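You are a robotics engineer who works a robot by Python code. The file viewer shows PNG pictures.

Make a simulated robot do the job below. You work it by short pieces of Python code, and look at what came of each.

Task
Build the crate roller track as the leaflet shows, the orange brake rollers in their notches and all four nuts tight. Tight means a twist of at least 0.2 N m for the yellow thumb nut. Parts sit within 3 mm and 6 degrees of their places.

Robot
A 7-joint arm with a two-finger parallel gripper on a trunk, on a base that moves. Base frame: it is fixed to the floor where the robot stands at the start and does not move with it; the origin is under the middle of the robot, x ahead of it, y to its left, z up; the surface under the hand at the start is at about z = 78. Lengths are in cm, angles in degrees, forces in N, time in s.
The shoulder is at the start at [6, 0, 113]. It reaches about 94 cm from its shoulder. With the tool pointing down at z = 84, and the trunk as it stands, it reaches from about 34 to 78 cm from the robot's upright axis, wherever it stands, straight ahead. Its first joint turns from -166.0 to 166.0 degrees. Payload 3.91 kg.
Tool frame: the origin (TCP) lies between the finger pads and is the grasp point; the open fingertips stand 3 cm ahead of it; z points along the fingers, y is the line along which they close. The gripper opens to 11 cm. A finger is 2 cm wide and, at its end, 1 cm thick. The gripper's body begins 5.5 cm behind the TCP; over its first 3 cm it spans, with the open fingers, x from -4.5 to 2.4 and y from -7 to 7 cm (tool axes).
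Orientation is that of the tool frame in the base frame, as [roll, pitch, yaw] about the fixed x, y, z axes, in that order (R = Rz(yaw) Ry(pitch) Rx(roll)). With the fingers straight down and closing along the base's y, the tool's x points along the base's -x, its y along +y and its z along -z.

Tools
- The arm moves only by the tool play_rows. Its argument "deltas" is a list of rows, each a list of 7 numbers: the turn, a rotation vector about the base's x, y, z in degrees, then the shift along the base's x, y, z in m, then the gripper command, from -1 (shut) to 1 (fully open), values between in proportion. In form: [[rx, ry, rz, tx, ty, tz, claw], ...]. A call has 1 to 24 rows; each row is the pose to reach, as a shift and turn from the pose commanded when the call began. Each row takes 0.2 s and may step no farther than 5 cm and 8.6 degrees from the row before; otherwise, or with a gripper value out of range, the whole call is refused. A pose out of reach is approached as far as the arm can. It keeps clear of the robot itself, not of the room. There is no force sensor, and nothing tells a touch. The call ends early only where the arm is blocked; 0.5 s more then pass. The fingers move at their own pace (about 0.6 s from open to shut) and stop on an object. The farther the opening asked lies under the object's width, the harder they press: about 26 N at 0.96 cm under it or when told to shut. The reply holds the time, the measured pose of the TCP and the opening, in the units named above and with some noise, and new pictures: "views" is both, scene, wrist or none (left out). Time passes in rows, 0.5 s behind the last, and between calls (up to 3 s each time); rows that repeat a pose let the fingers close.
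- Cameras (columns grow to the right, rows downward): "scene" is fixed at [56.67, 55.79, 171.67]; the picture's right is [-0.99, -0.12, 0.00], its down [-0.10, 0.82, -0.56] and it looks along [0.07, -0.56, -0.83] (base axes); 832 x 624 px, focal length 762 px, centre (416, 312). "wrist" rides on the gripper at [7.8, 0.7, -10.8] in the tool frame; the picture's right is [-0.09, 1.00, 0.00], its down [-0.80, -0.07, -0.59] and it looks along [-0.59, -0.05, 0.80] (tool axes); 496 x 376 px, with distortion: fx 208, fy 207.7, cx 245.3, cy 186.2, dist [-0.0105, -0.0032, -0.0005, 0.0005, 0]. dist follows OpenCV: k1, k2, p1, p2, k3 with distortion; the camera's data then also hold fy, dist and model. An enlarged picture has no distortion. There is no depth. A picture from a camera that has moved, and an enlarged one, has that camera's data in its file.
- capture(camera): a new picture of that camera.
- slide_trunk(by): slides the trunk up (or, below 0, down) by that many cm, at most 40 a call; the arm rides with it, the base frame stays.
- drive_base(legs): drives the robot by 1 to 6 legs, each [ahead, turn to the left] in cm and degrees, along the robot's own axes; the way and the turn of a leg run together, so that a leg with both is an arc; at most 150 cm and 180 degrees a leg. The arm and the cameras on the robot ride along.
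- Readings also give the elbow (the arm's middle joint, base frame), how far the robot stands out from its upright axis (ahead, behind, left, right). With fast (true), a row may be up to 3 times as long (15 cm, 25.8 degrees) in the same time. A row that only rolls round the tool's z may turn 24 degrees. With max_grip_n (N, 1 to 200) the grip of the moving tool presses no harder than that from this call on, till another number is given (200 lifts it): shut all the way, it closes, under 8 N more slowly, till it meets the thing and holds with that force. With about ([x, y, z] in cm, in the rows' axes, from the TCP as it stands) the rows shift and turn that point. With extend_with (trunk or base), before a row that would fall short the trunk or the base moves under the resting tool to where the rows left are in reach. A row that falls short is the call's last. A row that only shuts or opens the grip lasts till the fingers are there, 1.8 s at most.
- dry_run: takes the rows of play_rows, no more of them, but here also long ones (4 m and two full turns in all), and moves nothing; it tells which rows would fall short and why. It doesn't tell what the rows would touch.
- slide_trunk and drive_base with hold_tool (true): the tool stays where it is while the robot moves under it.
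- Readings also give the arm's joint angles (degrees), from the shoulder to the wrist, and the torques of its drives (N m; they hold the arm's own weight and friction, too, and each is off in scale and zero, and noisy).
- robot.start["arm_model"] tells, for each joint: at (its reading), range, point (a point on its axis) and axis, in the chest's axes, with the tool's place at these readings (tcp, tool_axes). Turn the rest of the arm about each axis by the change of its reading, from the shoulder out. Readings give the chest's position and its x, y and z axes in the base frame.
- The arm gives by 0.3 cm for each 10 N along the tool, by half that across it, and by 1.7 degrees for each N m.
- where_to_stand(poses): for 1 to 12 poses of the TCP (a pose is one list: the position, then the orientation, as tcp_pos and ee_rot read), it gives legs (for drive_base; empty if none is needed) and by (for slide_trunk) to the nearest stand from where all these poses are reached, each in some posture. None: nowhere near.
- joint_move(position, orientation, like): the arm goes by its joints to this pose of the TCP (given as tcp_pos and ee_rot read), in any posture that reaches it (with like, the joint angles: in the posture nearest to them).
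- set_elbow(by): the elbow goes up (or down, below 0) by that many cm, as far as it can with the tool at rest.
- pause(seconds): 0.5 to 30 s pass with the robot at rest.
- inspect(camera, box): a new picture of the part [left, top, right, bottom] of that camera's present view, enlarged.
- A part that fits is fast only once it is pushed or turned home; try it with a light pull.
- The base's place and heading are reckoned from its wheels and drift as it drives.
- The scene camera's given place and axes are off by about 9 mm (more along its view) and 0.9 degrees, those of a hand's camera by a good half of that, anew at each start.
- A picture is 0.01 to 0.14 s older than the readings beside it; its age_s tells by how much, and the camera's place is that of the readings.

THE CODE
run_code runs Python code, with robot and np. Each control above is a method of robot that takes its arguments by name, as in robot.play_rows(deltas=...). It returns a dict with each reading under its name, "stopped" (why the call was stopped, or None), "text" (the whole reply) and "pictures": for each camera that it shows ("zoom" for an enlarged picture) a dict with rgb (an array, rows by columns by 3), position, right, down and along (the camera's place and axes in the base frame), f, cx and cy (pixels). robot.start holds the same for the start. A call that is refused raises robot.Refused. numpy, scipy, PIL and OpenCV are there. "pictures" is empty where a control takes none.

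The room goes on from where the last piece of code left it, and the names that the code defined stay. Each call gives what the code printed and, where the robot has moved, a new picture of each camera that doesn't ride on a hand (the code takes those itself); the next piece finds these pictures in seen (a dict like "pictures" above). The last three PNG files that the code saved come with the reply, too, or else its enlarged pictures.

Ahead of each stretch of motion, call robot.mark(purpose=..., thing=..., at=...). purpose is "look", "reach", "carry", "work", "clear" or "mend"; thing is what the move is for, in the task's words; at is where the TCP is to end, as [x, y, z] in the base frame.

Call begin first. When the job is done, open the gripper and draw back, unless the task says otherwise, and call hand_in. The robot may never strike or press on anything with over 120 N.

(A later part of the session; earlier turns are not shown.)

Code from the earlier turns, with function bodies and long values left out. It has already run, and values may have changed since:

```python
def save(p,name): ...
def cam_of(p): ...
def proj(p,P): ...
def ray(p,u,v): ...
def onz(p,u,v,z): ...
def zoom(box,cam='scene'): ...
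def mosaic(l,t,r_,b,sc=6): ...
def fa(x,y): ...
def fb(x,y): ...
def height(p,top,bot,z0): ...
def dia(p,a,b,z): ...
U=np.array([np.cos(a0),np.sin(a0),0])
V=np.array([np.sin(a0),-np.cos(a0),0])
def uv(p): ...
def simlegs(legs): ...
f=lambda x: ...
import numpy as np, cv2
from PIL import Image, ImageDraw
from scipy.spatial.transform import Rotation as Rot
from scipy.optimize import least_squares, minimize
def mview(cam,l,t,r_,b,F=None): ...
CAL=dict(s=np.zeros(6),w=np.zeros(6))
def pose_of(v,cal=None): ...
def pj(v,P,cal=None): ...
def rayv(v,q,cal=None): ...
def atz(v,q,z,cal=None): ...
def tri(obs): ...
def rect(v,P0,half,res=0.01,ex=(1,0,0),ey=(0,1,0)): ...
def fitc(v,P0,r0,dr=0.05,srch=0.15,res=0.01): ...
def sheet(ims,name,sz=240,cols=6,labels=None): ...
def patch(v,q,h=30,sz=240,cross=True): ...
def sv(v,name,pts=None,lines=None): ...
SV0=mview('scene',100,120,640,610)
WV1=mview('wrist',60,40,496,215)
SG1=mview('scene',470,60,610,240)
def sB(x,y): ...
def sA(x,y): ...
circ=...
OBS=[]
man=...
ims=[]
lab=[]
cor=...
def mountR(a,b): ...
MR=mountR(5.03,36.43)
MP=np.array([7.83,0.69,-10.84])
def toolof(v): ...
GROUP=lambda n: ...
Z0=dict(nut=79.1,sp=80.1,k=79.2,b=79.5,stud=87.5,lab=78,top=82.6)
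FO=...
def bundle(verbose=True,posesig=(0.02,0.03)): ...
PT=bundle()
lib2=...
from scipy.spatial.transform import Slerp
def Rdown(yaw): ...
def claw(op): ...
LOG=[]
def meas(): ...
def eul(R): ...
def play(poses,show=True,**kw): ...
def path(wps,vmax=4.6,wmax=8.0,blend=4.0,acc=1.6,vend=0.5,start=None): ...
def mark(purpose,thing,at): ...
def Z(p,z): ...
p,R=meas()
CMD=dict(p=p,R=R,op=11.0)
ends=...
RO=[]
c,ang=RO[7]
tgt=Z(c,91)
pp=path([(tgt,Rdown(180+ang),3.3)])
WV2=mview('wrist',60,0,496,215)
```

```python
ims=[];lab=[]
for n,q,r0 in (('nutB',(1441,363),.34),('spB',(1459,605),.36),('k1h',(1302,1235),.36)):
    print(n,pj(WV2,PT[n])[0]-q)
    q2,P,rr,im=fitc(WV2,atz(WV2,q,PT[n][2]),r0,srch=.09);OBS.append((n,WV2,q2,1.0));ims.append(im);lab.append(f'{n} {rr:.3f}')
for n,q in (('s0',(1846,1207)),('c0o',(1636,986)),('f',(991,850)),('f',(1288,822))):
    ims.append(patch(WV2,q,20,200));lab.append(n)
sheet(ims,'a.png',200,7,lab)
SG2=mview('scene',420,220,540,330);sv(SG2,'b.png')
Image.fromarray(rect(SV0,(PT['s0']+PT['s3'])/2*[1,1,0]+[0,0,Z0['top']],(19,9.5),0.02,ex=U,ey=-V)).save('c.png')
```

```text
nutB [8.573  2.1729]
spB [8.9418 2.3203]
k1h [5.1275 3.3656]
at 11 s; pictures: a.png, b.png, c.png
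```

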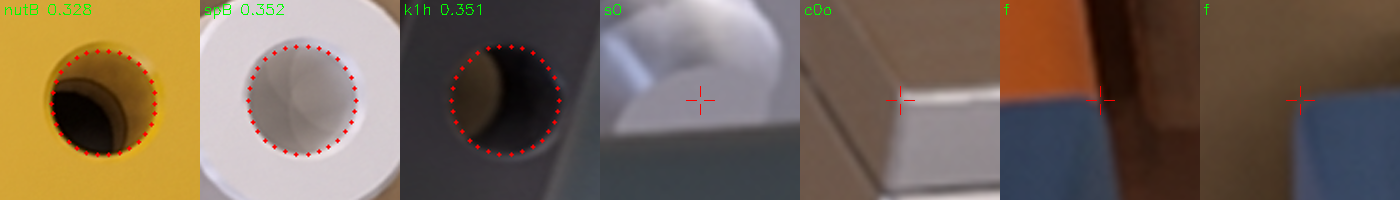

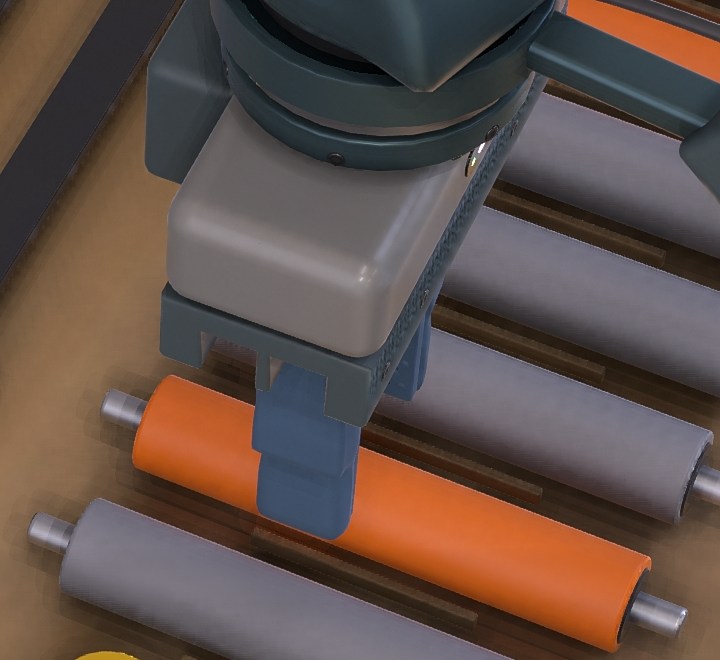

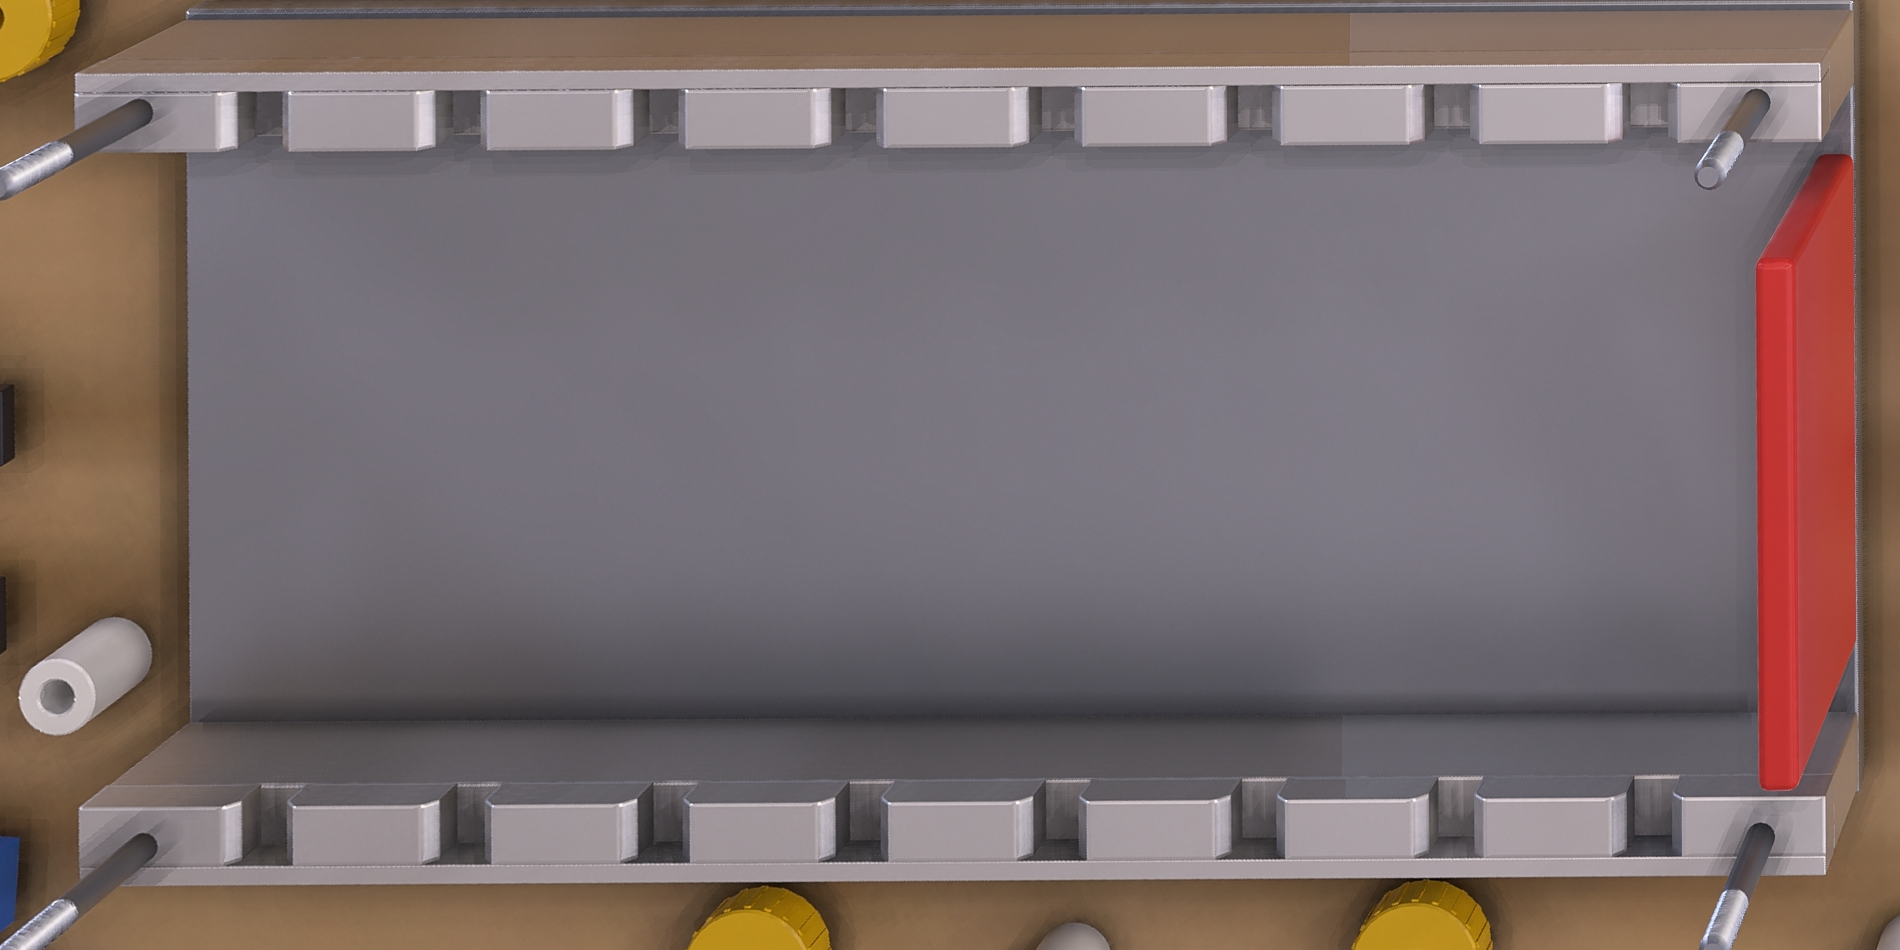

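```python
OBS.append(('s0',WV2,np.array([1845.,1209.5]),2.5));OBS.append(('c0o',WV2,np.array([1636.,984.5]),1.5))
FO+= [(WV2,WV2,-1,1,3.28,(990.5,849),4),(WV2,WV2,1,1,3.28,(1287.5,821),4),(SG2,WV2,-1,1,3.28,(413,402),4)]
WG=mview('wrist',80,195,440,255)
sv(WG,'a.png')
ims=[patch(v,q,20,200) for v,q in ((SG1,(393,293)),(SG2,(336,158)),(SG1,(583,265)),(SG2,(492,133)),(SG1,(444,574)),(SG2,(387,370)),(SG1,(486,496)),(SG2,(424,299)),(SG1,(583,316)),(SG1,(620,246)),(SG2,(514,125)),(SG2,(413,402)))]
sheet(ims,'b.png',200,6)
PT=bundle()
print(np.linalg.norm(PT['s0']-PT['s2']),np.linalg.norm(PT['s0']-PT['s1']))
```

```text
s [-0.4008  0.8548  0.1925  0.8176 -0.4443  0.1176] [0.3045 0.1563 0.2463 0.0803 0.167  0.1702]
w [-0.2569  0.56    1.0427  0.0528 -0.5741  0.2953] [0.0363 0.0454 0.0673 0.0958 0.1307 0.1727]
finger [0.9627 2.9655]
{'b': 80.33, 'k': 80.03, 'lab': 78.92, 'nut': 80.38, 'sp': 80.97, 'stud': 88.6, 'top': 83.77} [0.12 0.11 0.18 0.11 0.11 0.09 0.1 ]
E [[-0.024 -0.001  0.002 -0.003 -0.019 -0.01 ]
 [ 0.021  0.003 -0.003  0.003  0.016  0.011]]
rms 0.42635025056881914 [('c3o', 'w', [0.3, 3.4])] [[-0.1, -0.4], [0.4, 0.4], [-0.0, 0.1], [-0.0, -0.6], [-0.1, -0.4], [1.1, -0.1], [-1.1, 0.4], [0.1, -0.2]]
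32.45614089174333 14.733567617509143
at 11 s; pictures: b.png
```

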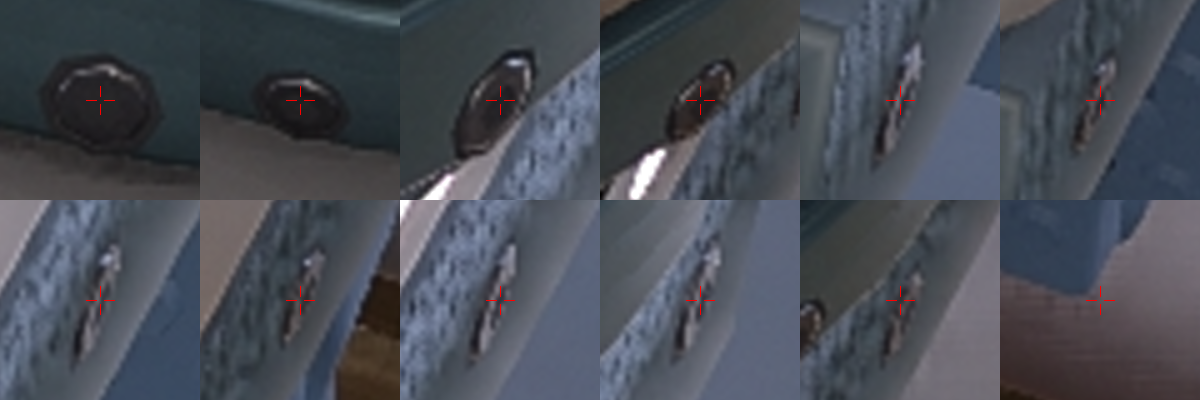

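```python
def bundle(verbose=True,posesig=(0.04,0.04),Lprior=None):
    names=sorted({o[0] for o in OBS});groups=sorted({GROUP(n) for n in names})
    wv=[]
    for o in [o[1] for o in OBS]+[o[2] for o in TO]+[o[1] for o in FO]:
        if o['cam']=='wrist' and not any(o is w for w in wv): wv.append(o)
    P0={}
    for n in names:
        o=[o for o in OBS if o[0]==n][0];P0[n]=atz(o[1],o[2],Z0.get(GROUP(n),80))
    tn=sorted(TP)
    x0=np.concatenate([CAL['s'],CAL['w'],[0.95,3.0,0.05],[Z0.get(g,80) for g in groups]]+[P0[n][:2] for n in names]+[TP[n] for n in tn]+[np.zeros(6*len(wv))])
    ng=len(groups);nn=len(names);k0=15+ng+2*nn;k1=k0+3*len(tn)
    def unpack(x):
        cal=dict(s=x[:6],w=x[6:12]);zs=dict(zip(groups,x[15:15+ng]))
        P={n:np.array([*x[15+ng+2*i:17+ng+2*i],zs[GROUP(n)]]) for i,n in enumerate(names)}
        return cal,zs,P,dict(zip(tn,x[k0:k1].reshape(-1,3))),x[k1:].reshape(-1,6)
    def res(x,detail=False):
        cal,zs,P,T,E=unpack(x);r=[];vv={};tl={}
        for w,e in zip(wv,E):   # e: error of the tool reading, base axes
            p,R=toolof(w);p=p+e[:3];R=Rot.from_rotvec(np.radians(e[3:])).as_matrix()@R
            tl[id(w)]=(p,R);vv[id(w)]=dict(w,pn=p+R@MP,Rn=R@MR)
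        for n,v,q,s in OBS: r.append((pj(vv.get(id(v),v),P[n],cal)[0]-q)/s)
        for v,w,sd,xs,op,q,s in FO:
            p,R=tl[id(w)];r.append((pj(vv.get(id(v),v),p+R@[xs*x[12],sd*(op/2+x[14]),x[13]],cal)[0]-q)/s)
        for n,v,w,q,s in TO:
            p,R=tl[id(w)];r.append((pj(vv.get(id(v),v),p+R@T[n],cal)[0]-q)/s)
        if detail: return r
        r.append(x[:6]/[1.5,1.5,1.5,1.3,1.3,1.3]);r.append(x[6:12]/[.5,.5,.7,.5,.5,.5]);r.append([(x[12]-.97)/.05,(x[13]-2.98)/.04,x[14]/.1])
        r.append((E/np.repeat(posesig,3)).ravel())
        d=lambda a,b:np.linalg.norm(P[a]-P[b])
        r.append([(d('s0','s3')-d('s1','s2'))/.02,(d('s0','s2')-d('s1','s3'))/.02,(d('s0','s1')-d('s2','s3'))/.02])
        r.append([(d(k+'h',k+'l')-d('s0','s2'))/.03 for k in('k1','k2','b1','b2')])
        if Lprior: r.append([(d('s0','s2')-Lprior)/.01])
        return np.concatenate(r)
    o=least_squares(res,x0,loss='soft_l1',f_scale=2,x_scale='jac')
    cal,zs,P,T,E=unpack(o.x);CAL.update(s=cal['s'].copy(),w=cal['w'].copy());Z0.update(zs);TP.update(T)
    sd=np.sqrt(np.diag(np.linalg.pinv(o.jac.T@o.jac)))
    if verbose:
        print('cost',o.cost);print('s',cal['s'],sd[:6]);print('w',cal['w'],sd[6:12]);print('finger',o.x[12:15]);print({k:round(float(v),2) for k,v in zs.items()},sd[15:15+ng].round(2));print('E',E.round(3))
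        d=res(o.x,True)
        print('rms',np.sqrt(np.mean(np.square(d))),[(a[0],a[1]['cam'][0],e.round(1).tolist()) for a,e in zip(OBS,d) if np.abs(e).max()>2],[e.round(1).tolist() for e in d[len(OBS):] if np.abs(e).max()>1.2])
        print('L',np.linalg.norm(P['s0']-P['s2']),np.linalg.norm(P['s0']-P['s1']),{k:v.round(2).tolist() for k,v in T.items()})
    return P
TP=dict(t1=np.array([0,3.5,-10.]),t2=np.array([3,2,-10.]),t3=np.array([2.4,5,-6.]),t4=np.array([2.4,3,-6.]),t5=np.array([2.4,-3,-6.]))
TO=[('t1',SG1,WV1,(393.2,293.8),1),('t1',SG2,WV2,(336,159),1),('t2',SG1,WV1,(582,265.8),1),('t2',SG2,WV2,(492.3,133),1),('t3',SG1,WV1,(443.5,573.5),1.5),('t3',SG2,WV2,(386,370.5),1.5),('t4',SG1,WV1,(485.6,496.6),1.5),('t4',SG2,WV2,(424.8,298),1.5),('t5',SG1,WV1,(582,316),1.5),('t5',SG2,WV2,(514.5,125.5),1.5)]
FO[-1]=(SG2,WV2,-1,1,3.28,(411.5,401.5),3)
PT=bundle()
for i,q in zip((7,6,5,4),((1102,130),(796,163),(496,194),(206,225))):
    X,e=tri([(WV2,q),(SV0,sB(*ends[i][1]))]);print(i,X,e)
sv(WG,'a.png')
```

```text
cost 13.870263281894001
s [-0.4827  0.7724  0.0319  0.7871 -0.3753  0.0161] [0.3008 0.1575 0.3284 0.0827 0.1668 0.1805]
w [-0.2676  0.5731  0.8957  0.0509 -0.5247  0.256 ] [0.0385 0.0504 0.1073 0.1244 0.1416 0.1755]
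finger [0.9718 2.9796 0.065 ]
{'b': 80.43, 'k': 80.15, 'lab': 79.16, 'nut': 80.5, 'sp': 81.1, 'stud': 88.72, 'top': 83.9} [0.14 0.13 0.19 0.13 0.13 0.11 0.13]
E [[-0.034 -0.031 -0.007 -0.023 -0.029  0.001]
 [ 0.033  0.03   0.007  0.022  0.031 -0.003]]
rms 0.3880006636159146 [('c3o', 'w', [0.2, 3.3])] []
L 32.47050840198269 14.726967280015005 {'t1': [0.29, 3.18, -10.53], 't2': [2.84, 1.25, -10.54], 't3': [2.25, 4.62, -6.44], 't4': [2.25, 2.53, -6.41], 't5': [2.21, -2.66, -6.29]}
7 [49.556  -2.9649 80.3635] [0.012, 0.012]
6 [48.1914 -6.8755 80.3755] [0.004, 0.004]
5 [ 46.8179 -10.7847  80.4288] [0.0, 0.0]
4 [ 45.497  -14.5666  80.6523] [0.019, 0.019]
at 11 s; pictures: none, as the robot has not moved
```

```python
def frame():
    global FC,FU,FV,FY
    FC=(PT['s0']+PT['s1']+PT['s2']+PT['s3'])/4
    d=PT['s2']+PT['s3']-PT['s0']-PT['s1'];FU=d/np.linalg.norm(d);FV=np.array([FU[1],-FU[0],0]);FY=np.degrees(np.arctan2(FV[1],FV[0]))
    return np.linalg.norm(d)/2
LS=frame();print(FC,FY,LS)
def notch(i): return Z(FC+FU*(i-3.5)*4.0*LS/32.6,Z0['top'])
def fuv(p): d=np.array(p)-FC;return np.array([d@FU,d@FV,p[2]])
def rollers(z):
    o=[]
    for q in ends:
        a=atz(SV0,sB(*q[0]),z);b=atz(SV0,sB(*q[1]),z);o.append(((a+b)/2,np.degrees(np.arctan2(*(a-b)[1::-1]))))
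    return o
RO=rollers(80.35);print(RO[7])
CMD['p']=CMD['p']+[-0.12,-0.06,0.03]
c,ang=RO[7];ang=-18.6
mark('reach','grey roller',Z(c,82.75))
Rg=Rdown(180+ang)
pp=path([(Z(c,82.75),Rg,3.3)],vmax=3)
r=play(pp+[(Z(c,82.75),Rg,3.3),(Z(c,82.75),Rg,0)])
WV3=mview('wrist',150,0,400,215);sv(WV3,'a.png')
```

```text
[76.6964 14.3275 88.7181] -19.48588685238566 32.4701966356019
(array([56.7852, -5.3846, 80.35  ]), np.float64(-18.464437636133784))
t 13.1 tcp [56.62, -5.29, 82.75] cam [56.72 -5.41 82.69] err [-0.07 -0.03 -0.06] rerr [-0.07  0.    0.11] open 2.38 
   q [17.6, 45.0, -0.4, 126.2, 1.7, 8.8, -19.5] tau [-0.12, -18.89, -0.03, -2.66, -0.02, -0.03, -0.03]
at 13 s; pictures: scene, a.png
```

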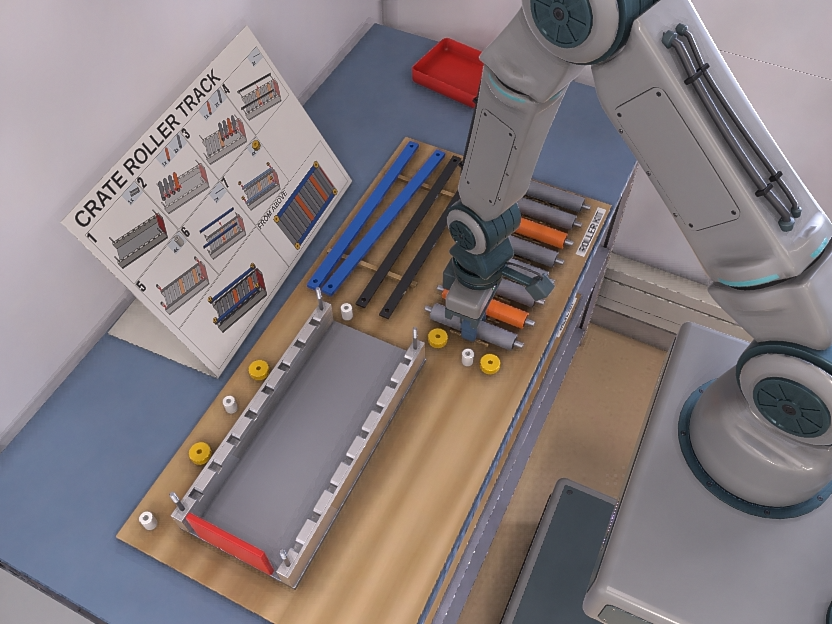

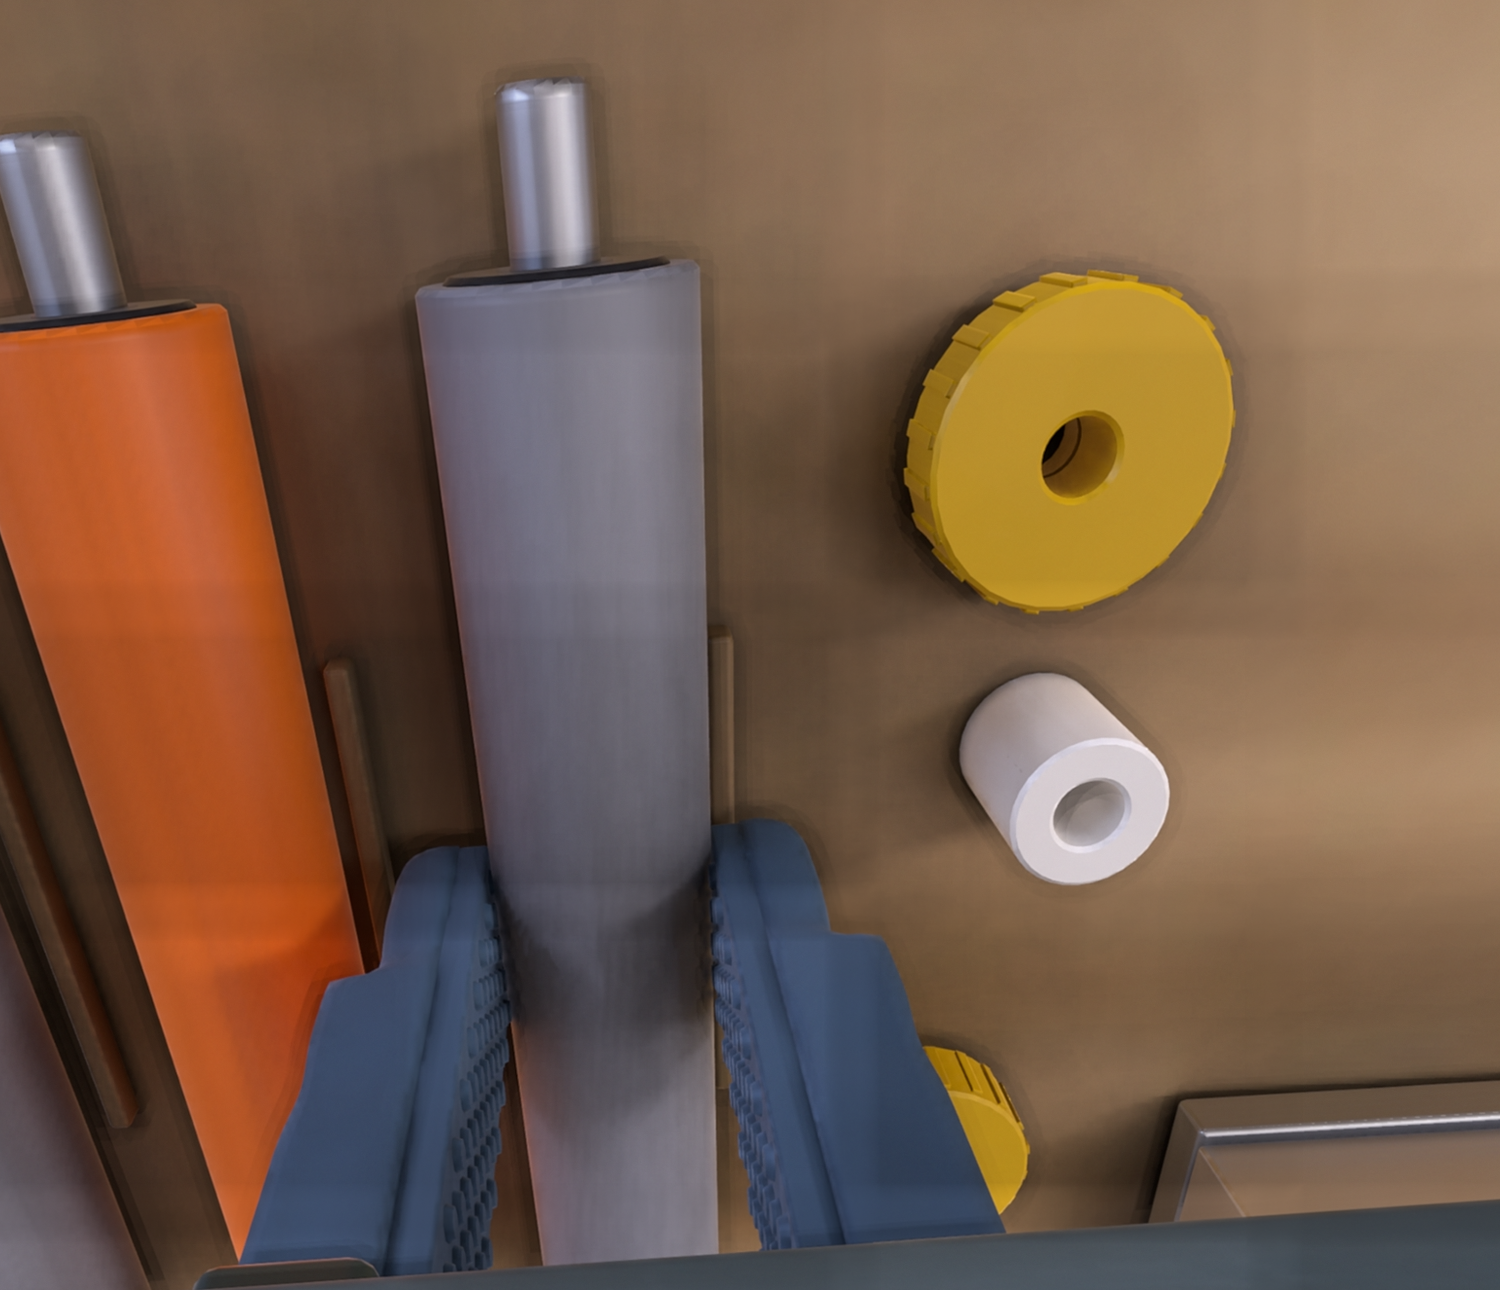

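```python
for n,q,r0 in (('nutB',(1083,457),.36),('spB',(1092,815),.37)):
    print(n,pj(WV3,PT[n])[0]-q)
    q2,P,rr,im=fitc(WV3,atz(WV3,q,PT[n][2]),r0,srch=.06);OBS.append((n,WV3,q2,2.0));print(q2,rr)
PT=bundle();LS=frame()
n0=notch(0);Rf=Rdown(180+FY)
mark('carry','grey roller',Z(n0,85.8))
pp=path([(Z(CMD['p'],94),CMD['R'],0),(Z(n0,94),Rf,0),(Z(n0,87.6),Rf,0)],blend=3.5);print(len(pp))
r=play(pp)
WV4=mview('wrist',100,0,450,215);Image.fromarray(WV4['rgb'][:,100:2000]).save('a.png')
SG4=mview('scene',290,240,450,400);sv(SG4,'b.png')
```

```text
nutB [-1.0707 13.3546]
[1079.1182  457.7262] 0.3298815990770142
spB [-0.2095 11.4956]
[1088.9043  813.9287] 0.3511808198537293
cost 15.65800359256772
s [-0.5666  0.7701 -0.0678  0.7606 -0.3144 -0.0214] [0.2991 0.1571 0.3079 0.0809 0.1635 0.1773]
w [-0.2719  0.6051  0.8738  0.1512 -0.5152  0.2428] [0.0374 0.0473 0.1062 0.1096 0.1375 0.1753]
finger [0.9729 2.9797 0.0709]
{'b': 80.37, 'k': 80.09, 'lab': 79.1, 'nut': 80.45, 'sp': 81.04, 'stud': 88.68, 'top': 83.85} [0.13 0.13 0.19 0.12 0.12 0.11 0.12]
E [[-0.044 -0.035 -0.003 -0.023 -0.036 -0.   ]
 [-0.001  0.037 -0.017  0.021  0.041  0.002]
 [ 0.045 -0.002  0.02   0.002 -0.001 -0.004]]
rms 0.3940376048037533 [('c3o', 'w', [0.2, 3.4])] []
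L 32.509543945753784 14.733305133586153 {'t1': [0.28, 3.19, -10.53], 't2': [2.83, 1.26, -10.55], 't3': [2.25, 4.63, -6.44], 't4': [2.25, 2.54, -6.41], 't5': [2.2, -2.65, -6.29]}
10
t 15.6 tcp [71.98, 1.26, 87.43] cam [71.83  1.22 87.43] err [-0.2   0.01 -0.17] rerr [-0.14  0.17  0.04] open 2.37 
   q [-0.5, 45.0, -1.9, 107.4, 2.5, 27.7, -2.0] tau [0.12, -22.34, -0.2, -4.69, -0.05, -0.04, -0.04]
at 16 s; pictures: scene, a.png, b.png
```

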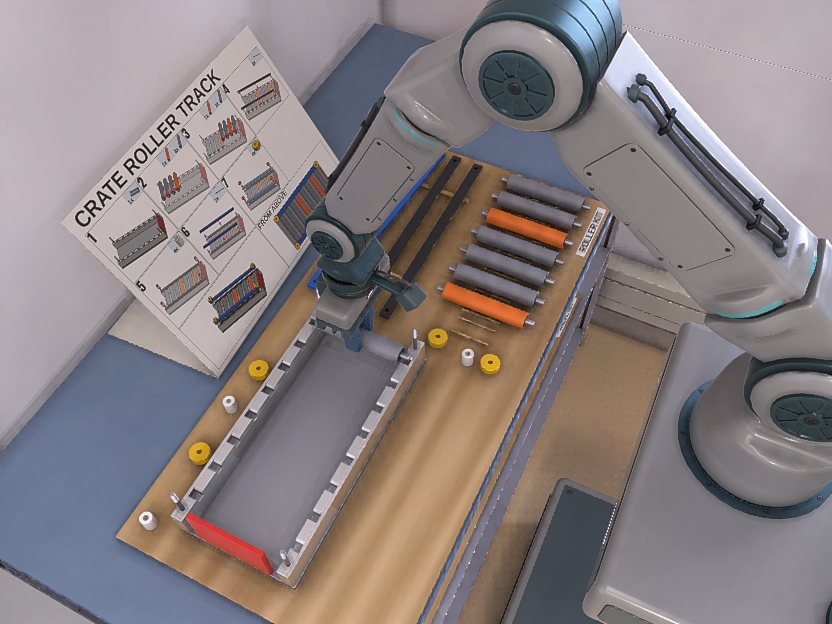

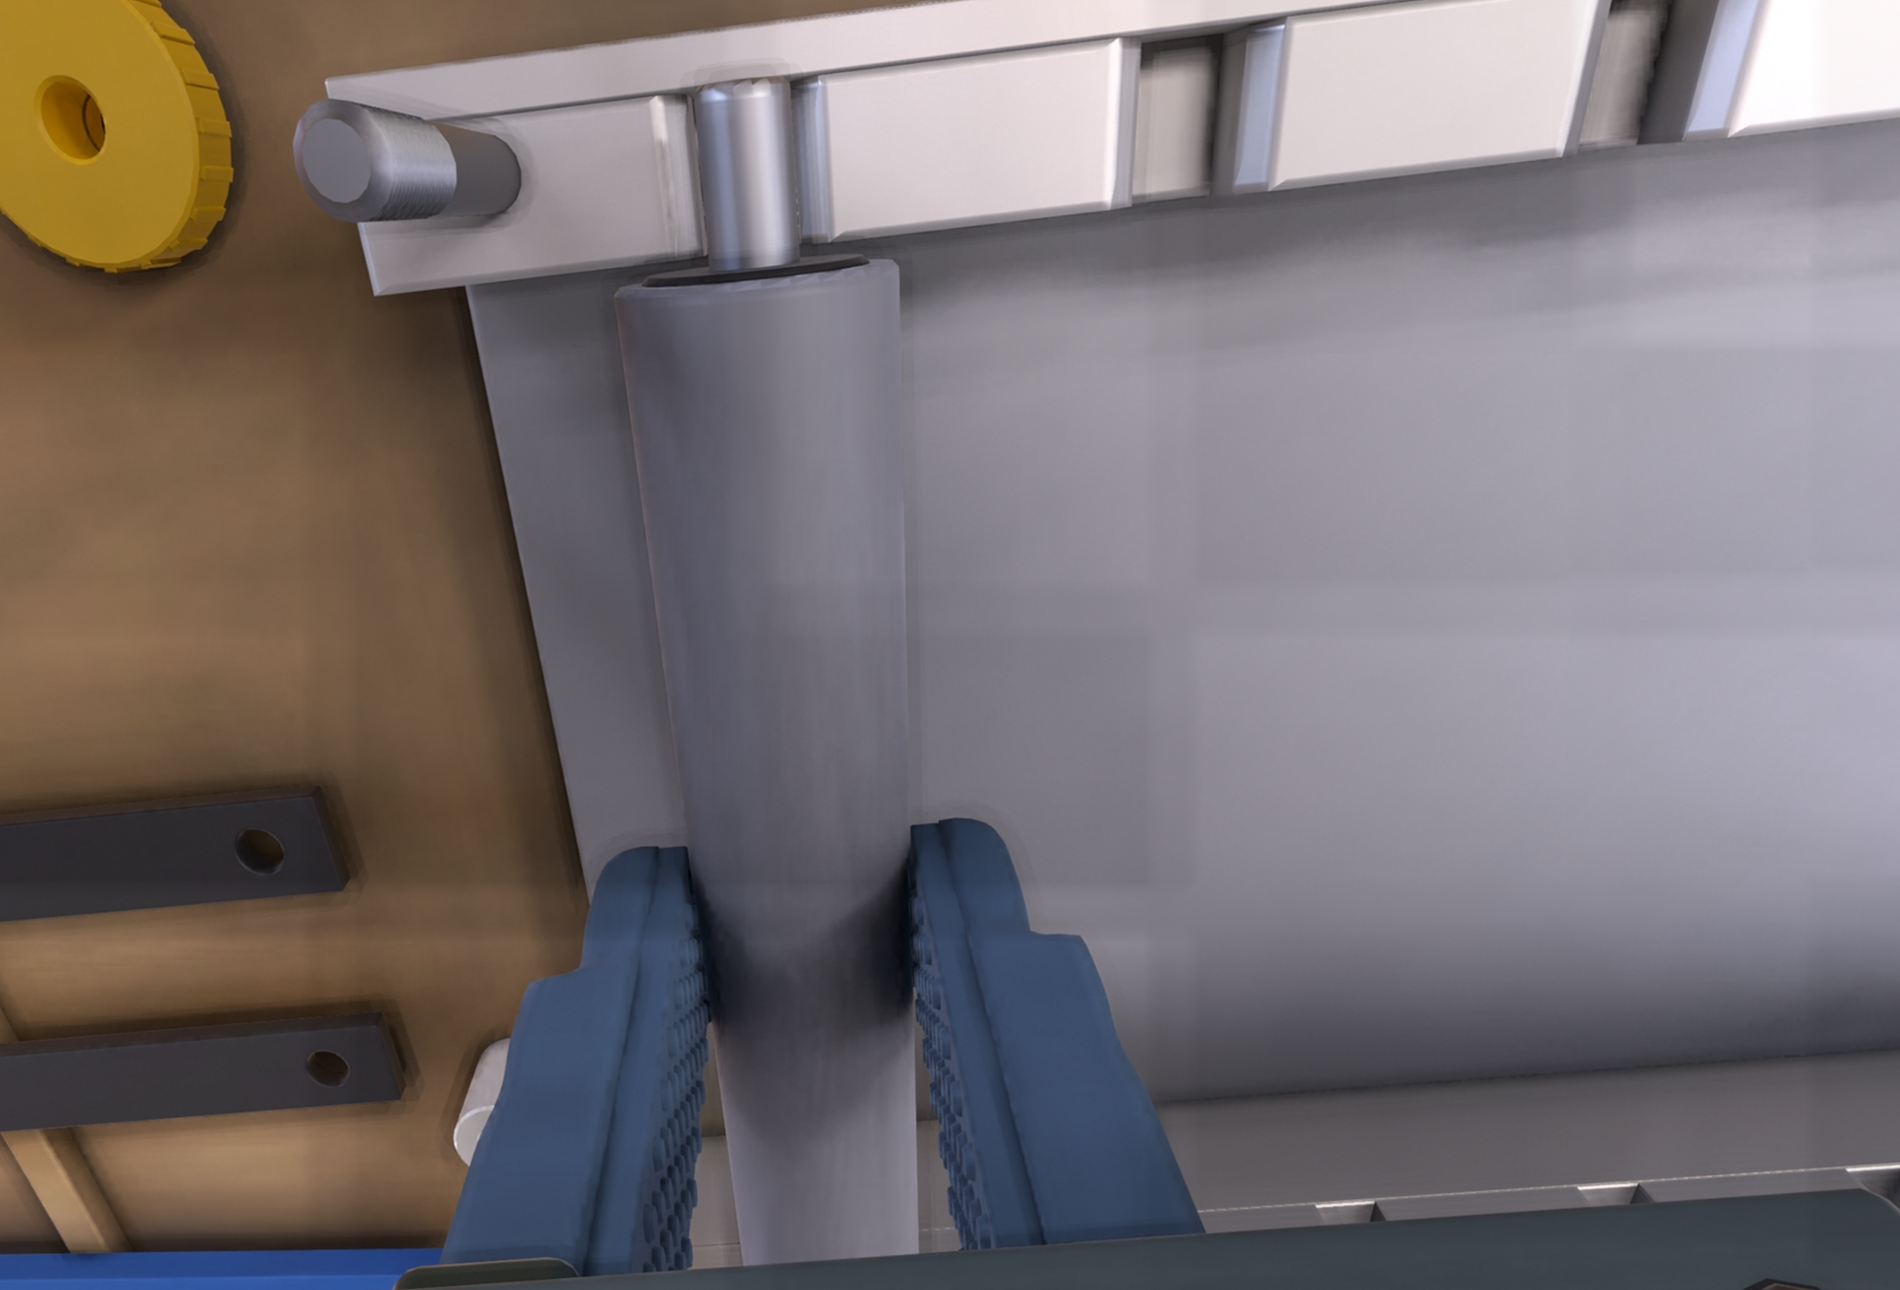

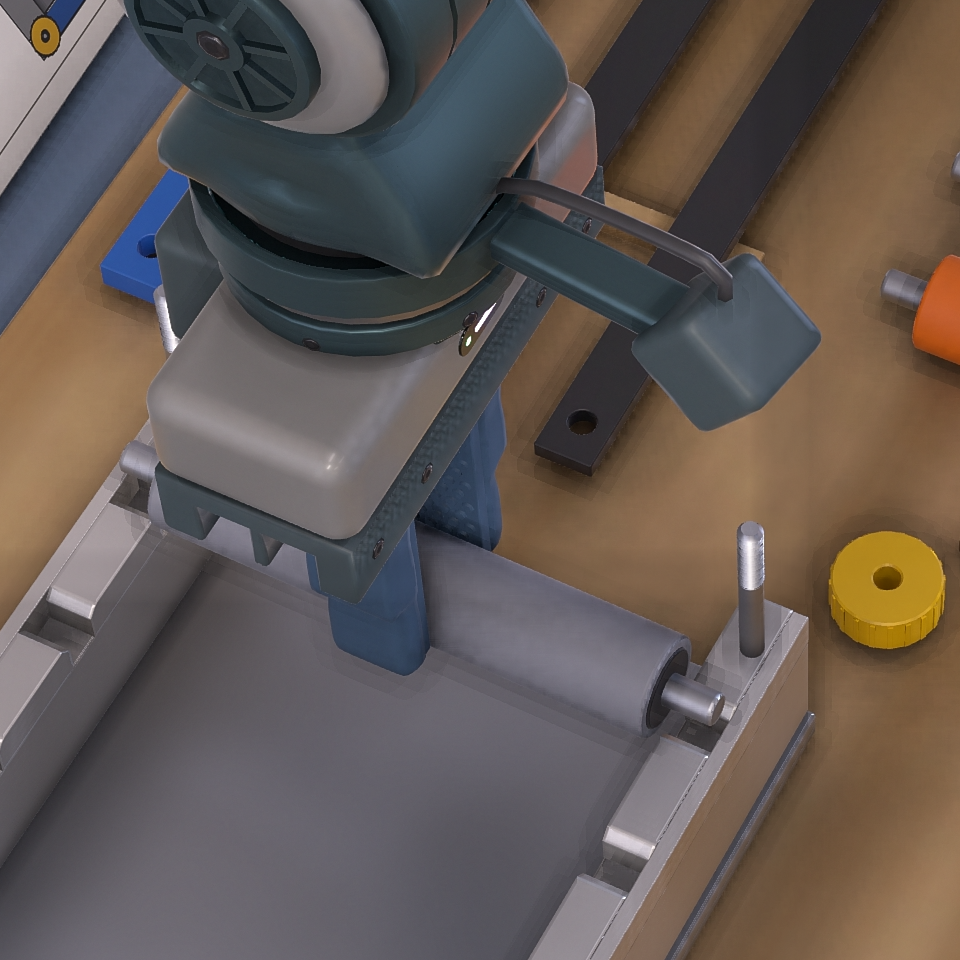

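```python
ims=[]
for n,q,r0 in (('nutA',(170,119),.34),('k1h',(359,851),.36),('k2h',(427,1068),.36),('s0',(433,161),.18)):
    print(n,pj(WV4,PT[n])[0]-q)
    q2,P,rr,im=fitc(WV4,atz(WV4,q,PT[n][2]),r0,dr=.03,srch=.06);OBS.append((n,WV4,q2,2.0));ims.append(im);print(rr)
OBS.append(('c0o',WV4,np.array([426.,79]),3))
for n,q in (('t1',(311,344)),('t2',(470,320)),('t3',(378,549)),('t4',(427,473)),('t5',(541,297))):
    TO.append((n,SG4,WV4,q,1.5));ims.append(patch(SG4,q,20,200))
ims+= [patch(SG4,(717,708),30,200),patch(SG4,(128,458),30,200),patch(WV4,(841,80),70,200)]
sheet(ims,'a.png',200,6)
PT=bundle();LS=frame()
X,e=tri([(WV4,(841,80)),(SG4,(717,708))]);print('near end',fuv(X),e)
print('far end',fuv(atz(SG4,(128,458),X[2])))
for q in [(752,97),(928,77),(1220,39),(1388,18),(932,240),(1208,208),(1370,189),(1241,42),(1323,33),(474,295),(426,79)]: print(q,fuv(atz(WV4,q,Z0['top'])).round(2))
print('notch floor',tri([(WV4,(1415,1207)),(SG4,(1,1))])[0]*0,[fuv(PT[k]).round(2) for k in('s0','c0o','c1i','c3o')])
p,R=meas();print(fuv(p),R.T@(X-p))
```

```text
nutA [ 8.9458 12.5807]
0.336558874808191
k1h [3.4743 7.5303]
0.3523257997706448
k2h [2.9939 6.429 ]
0.3514809011429523
s0 [11.776  23.4192]
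0.19537714186400795
cost 17.732603515750334
s [-0.4098  0.7715  0.131   0.7618 -0.3709 -0.127 ] [0.226  0.1447 0.2036 0.0756 0.1247 0.1124]
w [-0.2832  0.6134  0.8878  0.1846 -0.4514  0.1266] [0.0295 0.0452 0.1031 0.1007 0.092  0.1178]
finger [0.9727 2.9795 0.0681]
{'b': 80.42, 'k': 80.13, 'lab': 79.1, 'nut': 80.5, 'sp': 81.09, 'stud': 88.71, 'top': 83.89} [0.12 0.11 0.17 0.11 0.11 0.1  0.11]
E [[-0.045 -0.041 -0.018 -0.02  -0.038 -0.002]
 [-0.016  0.04  -0.006  0.022  0.051  0.007]
 [ 0.031  0.006  0.022  0.002 -0.001 -0.003]
 [ 0.027 -0.006  0.003 -0.005 -0.005  0.001]]
rms 0.39853564084250487 [('c3o', 'w', [0.2, 3.5])] []
L 32.43858406784163 14.698791057967858 {'t1': [0.28, 3.1, -10.42], 't2': [2.83, 1.2, -10.47], 't3': [2.25, 4.54, -6.33], 't4': [2.24, 2.45, -6.31], 't5': [2.22, -2.57, -6.34]}
near end [-13.8719  -7.7206  85.0125] [0.043, 0.043]
far end [-13.8779   7.453   85.0125]
(752, 97) [-14.71  -7.79  83.89]
(928, 77) [-13.17  -7.78  83.89]
(1220, 39) [-10.67  -7.79  83.89]
(1388, 18) [-9.27 -7.79 83.89]
(932, 240) [-13.21  -6.62  83.89]
(1208, 208) [-10.7   -6.62  83.89]
(1370, 189) [-9.26 -6.62 83.89]
(1241, 42) [-10.49  -7.75  83.89]
(1323, 33) [-9.81 -7.74 83.89]
(474, 295) [-17.54  -6.61  83.89]
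(426, 79) [-17.51  -8.18  83.89]
notch floor [0. 0. 0.] [array([-16.22,  -7.35,  88.71]), array([-17.51,  -8.15,  83.89]), array([-17.5 ,   6.55,  83.89]), array([17.5 ,  8.07, 83.89])]
[-13.9827  -0.1015  87.4263] [7.6143 0.1072 2.4291]
at 16 s; pictures: a.png
```

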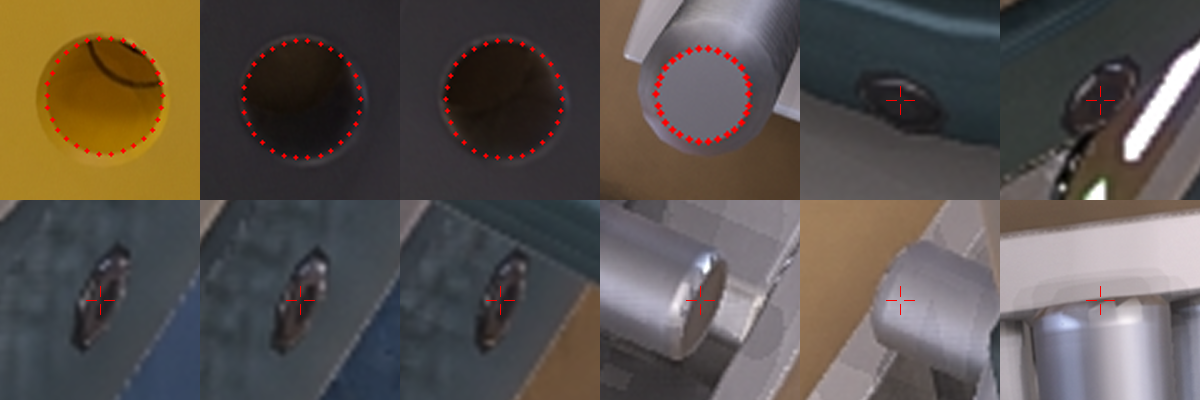

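```python
p0=CMD['p']+0.15*FV-0.04*FU
r=play([(p0+[0,0,-.3],CMD['R'],0),(p0+[0,0,-.7],CMD['R'],0),(p0+[0,0,-1.15],CMD['R'],0),(p0+[0,0,-1.55],CMD['R'],0)])
print(fuv(CMD['p']))
WV5=mview('wrist',170,0,330,60);sv(WV5,'a.png')
SG5=mview('scene',290,300,450,400);sv(SG5,'b.png')
```

```text
t 16.7 tcp [72.22, 1.28, 85.98] cam [72.13  1.11 86.14] err [-0.03 -0.01  0.09] rerr [-0.06  0.29  0.16] open 2.37 
   q [-0.4, 46.9, -1.7, 106.5, 2.5, 26.9, -2.2] tau [0.93, -20.8, -0.59, -4.76, -0.12, -0.41, 0.0]
[-13.9661   0.2381  86.05  ]
at 17 s; pictures: scene, a.png, b.png
```

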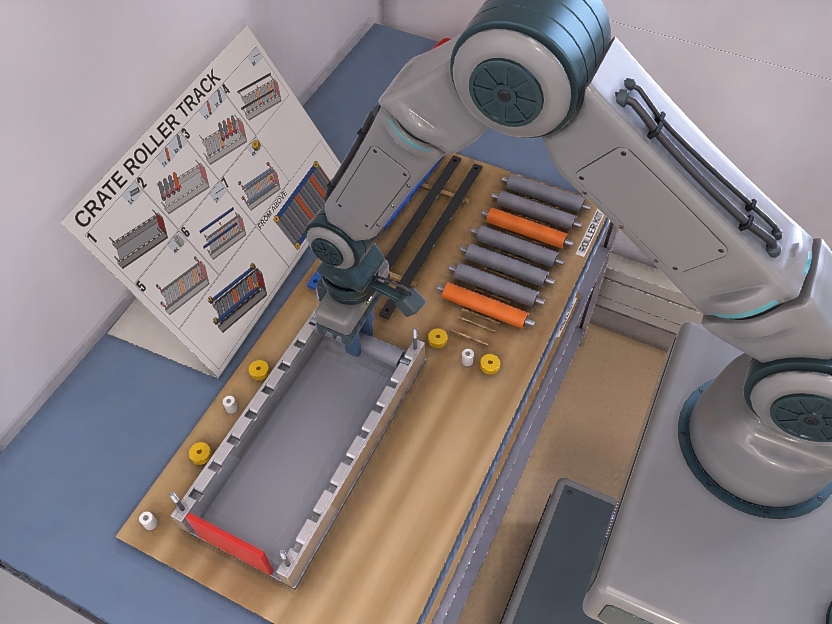

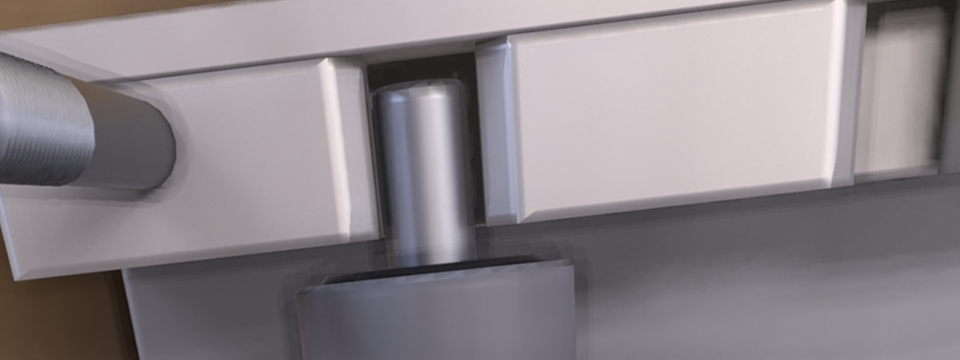

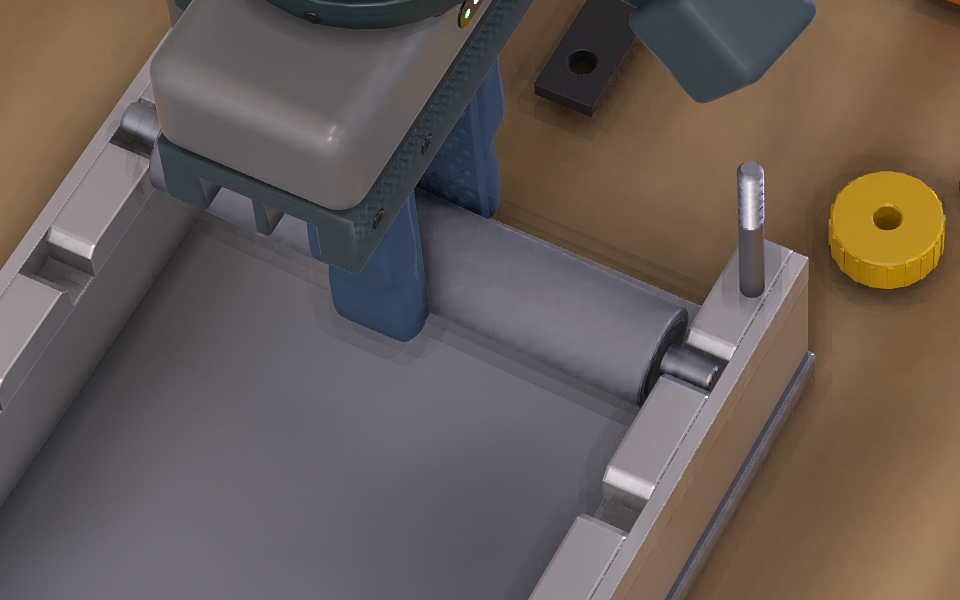

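```python
ims=[patch(SG4,(135,470),70,500,False),patch(SG5,(135,110),70,500,False),patch(SG5,(700,370),70,500,False)]
sheet(ims,'a.png',500,3)
X,e=tri([(WV5,(420,80)),(SG5,(713,377))]);print('near end',fuv(X),e)
for q in [(330,58),(510,35),(365,57)]: print(fuv(atz(WV5,q,Z0['top'])))
```

```text
near end [-13.9462  -7.4872  83.4826] [0.026, 0.026]
[-14.6094  -7.6358  83.8928]
[-13.1985  -7.6395  83.8928]
[-14.3358  -7.616   83.8928]
at 17 s; pictures: a.png
```

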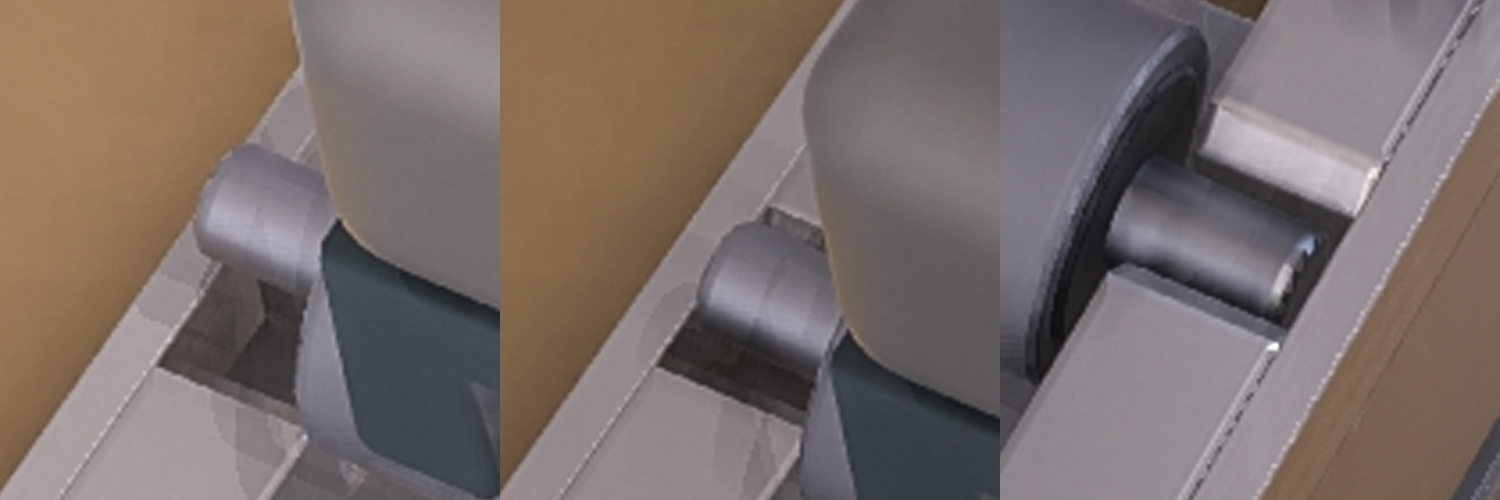

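```python
def atu(v,q,u):
    p,d=rayv(v,q);t=(u-(p-FC)@FU)/(d@FU);return p+t*d
for v,qs in ((SG4,[(717,708),(128,458)]),(SG5,[(713,378),(128,120)])):
    print([fuv(atu(v,q,-13.9)).round(2) for q in qs])
print(fuv(atz(WV5,(420,80),83.6)))
print('far wall',[fuv(atz(SG5,q,Z0['top'])).round(2) for q in [(110,143),(139,98)]],'near wall',[fuv(atz(SG5,q,Z0['top'])).round(2) for q in [(708,394),(728,363)]])
for v,w,qs in ((SG4,WV4,[(311,344),(378,549),(427,473)]),(SG5,WV5,[(311,17),(378,218),(427,143)])):
    p,R=toolof(w);print([(pj(v,p+R@TP[n])[0]-q).round(1) for n,q in zip(('t1','t3','t4'),qs)])
```

```text
[array([-13.9 ,  -7.66,  84.91]), array([-13.9 ,   7.47,  84.97])]
[array([-13.9 ,  -7.54,  83.55]), array([-13.9,   7.6,  84. ])]
[-13.9289  -7.4575  83.6   ]
far wall [array([-13.22,   7.69,  83.89]), array([-14.6 ,   7.74,  83.89])] near wall [array([-13.3 ,  -7.72,  83.89]), array([-14.22,  -7.76,  83.89])]
[array([1.2, 0.8]), array([1. , 0.2]), array([1.4, 0.8])]
[array([-7.5, -0.8]), array([-7.8, -0.5]), array([-8.1, -0.4])]
at 17 s; pictures: none, as the robot has not moved
```

```python
mark('clear','grey roller',Z(CMD['p'],93.5))
r=play([(CMD['p']+0.04*FU-0.05*FV,CMD['R'],3.1)])
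SG6=mview('scene',290,300,450,400);sv(SG6,'b.png')
ims=[patch(SG6,(135,110),70,500,False),patch(SG6,(700,370),70,500,False)]
sheet(ims,'a.png',500,2)
```

```text
t 17.2 tcp [72.12, 1.2, 86.02] cam [72.03  1.09 85.91] err [-0.09 -0.09 -0.14] rerr [ 0.03 -0.14  0.2 ] open 3.06 
   q [0.0, 47.0, -1.4, 106.8, 2.6, 26.2, -2.5] tau [-0.48, -22.29, -0.18, -4.41, -0.01, -0.03, 0.02]
at 17 s; pictures: scene, b.png, a.png
```

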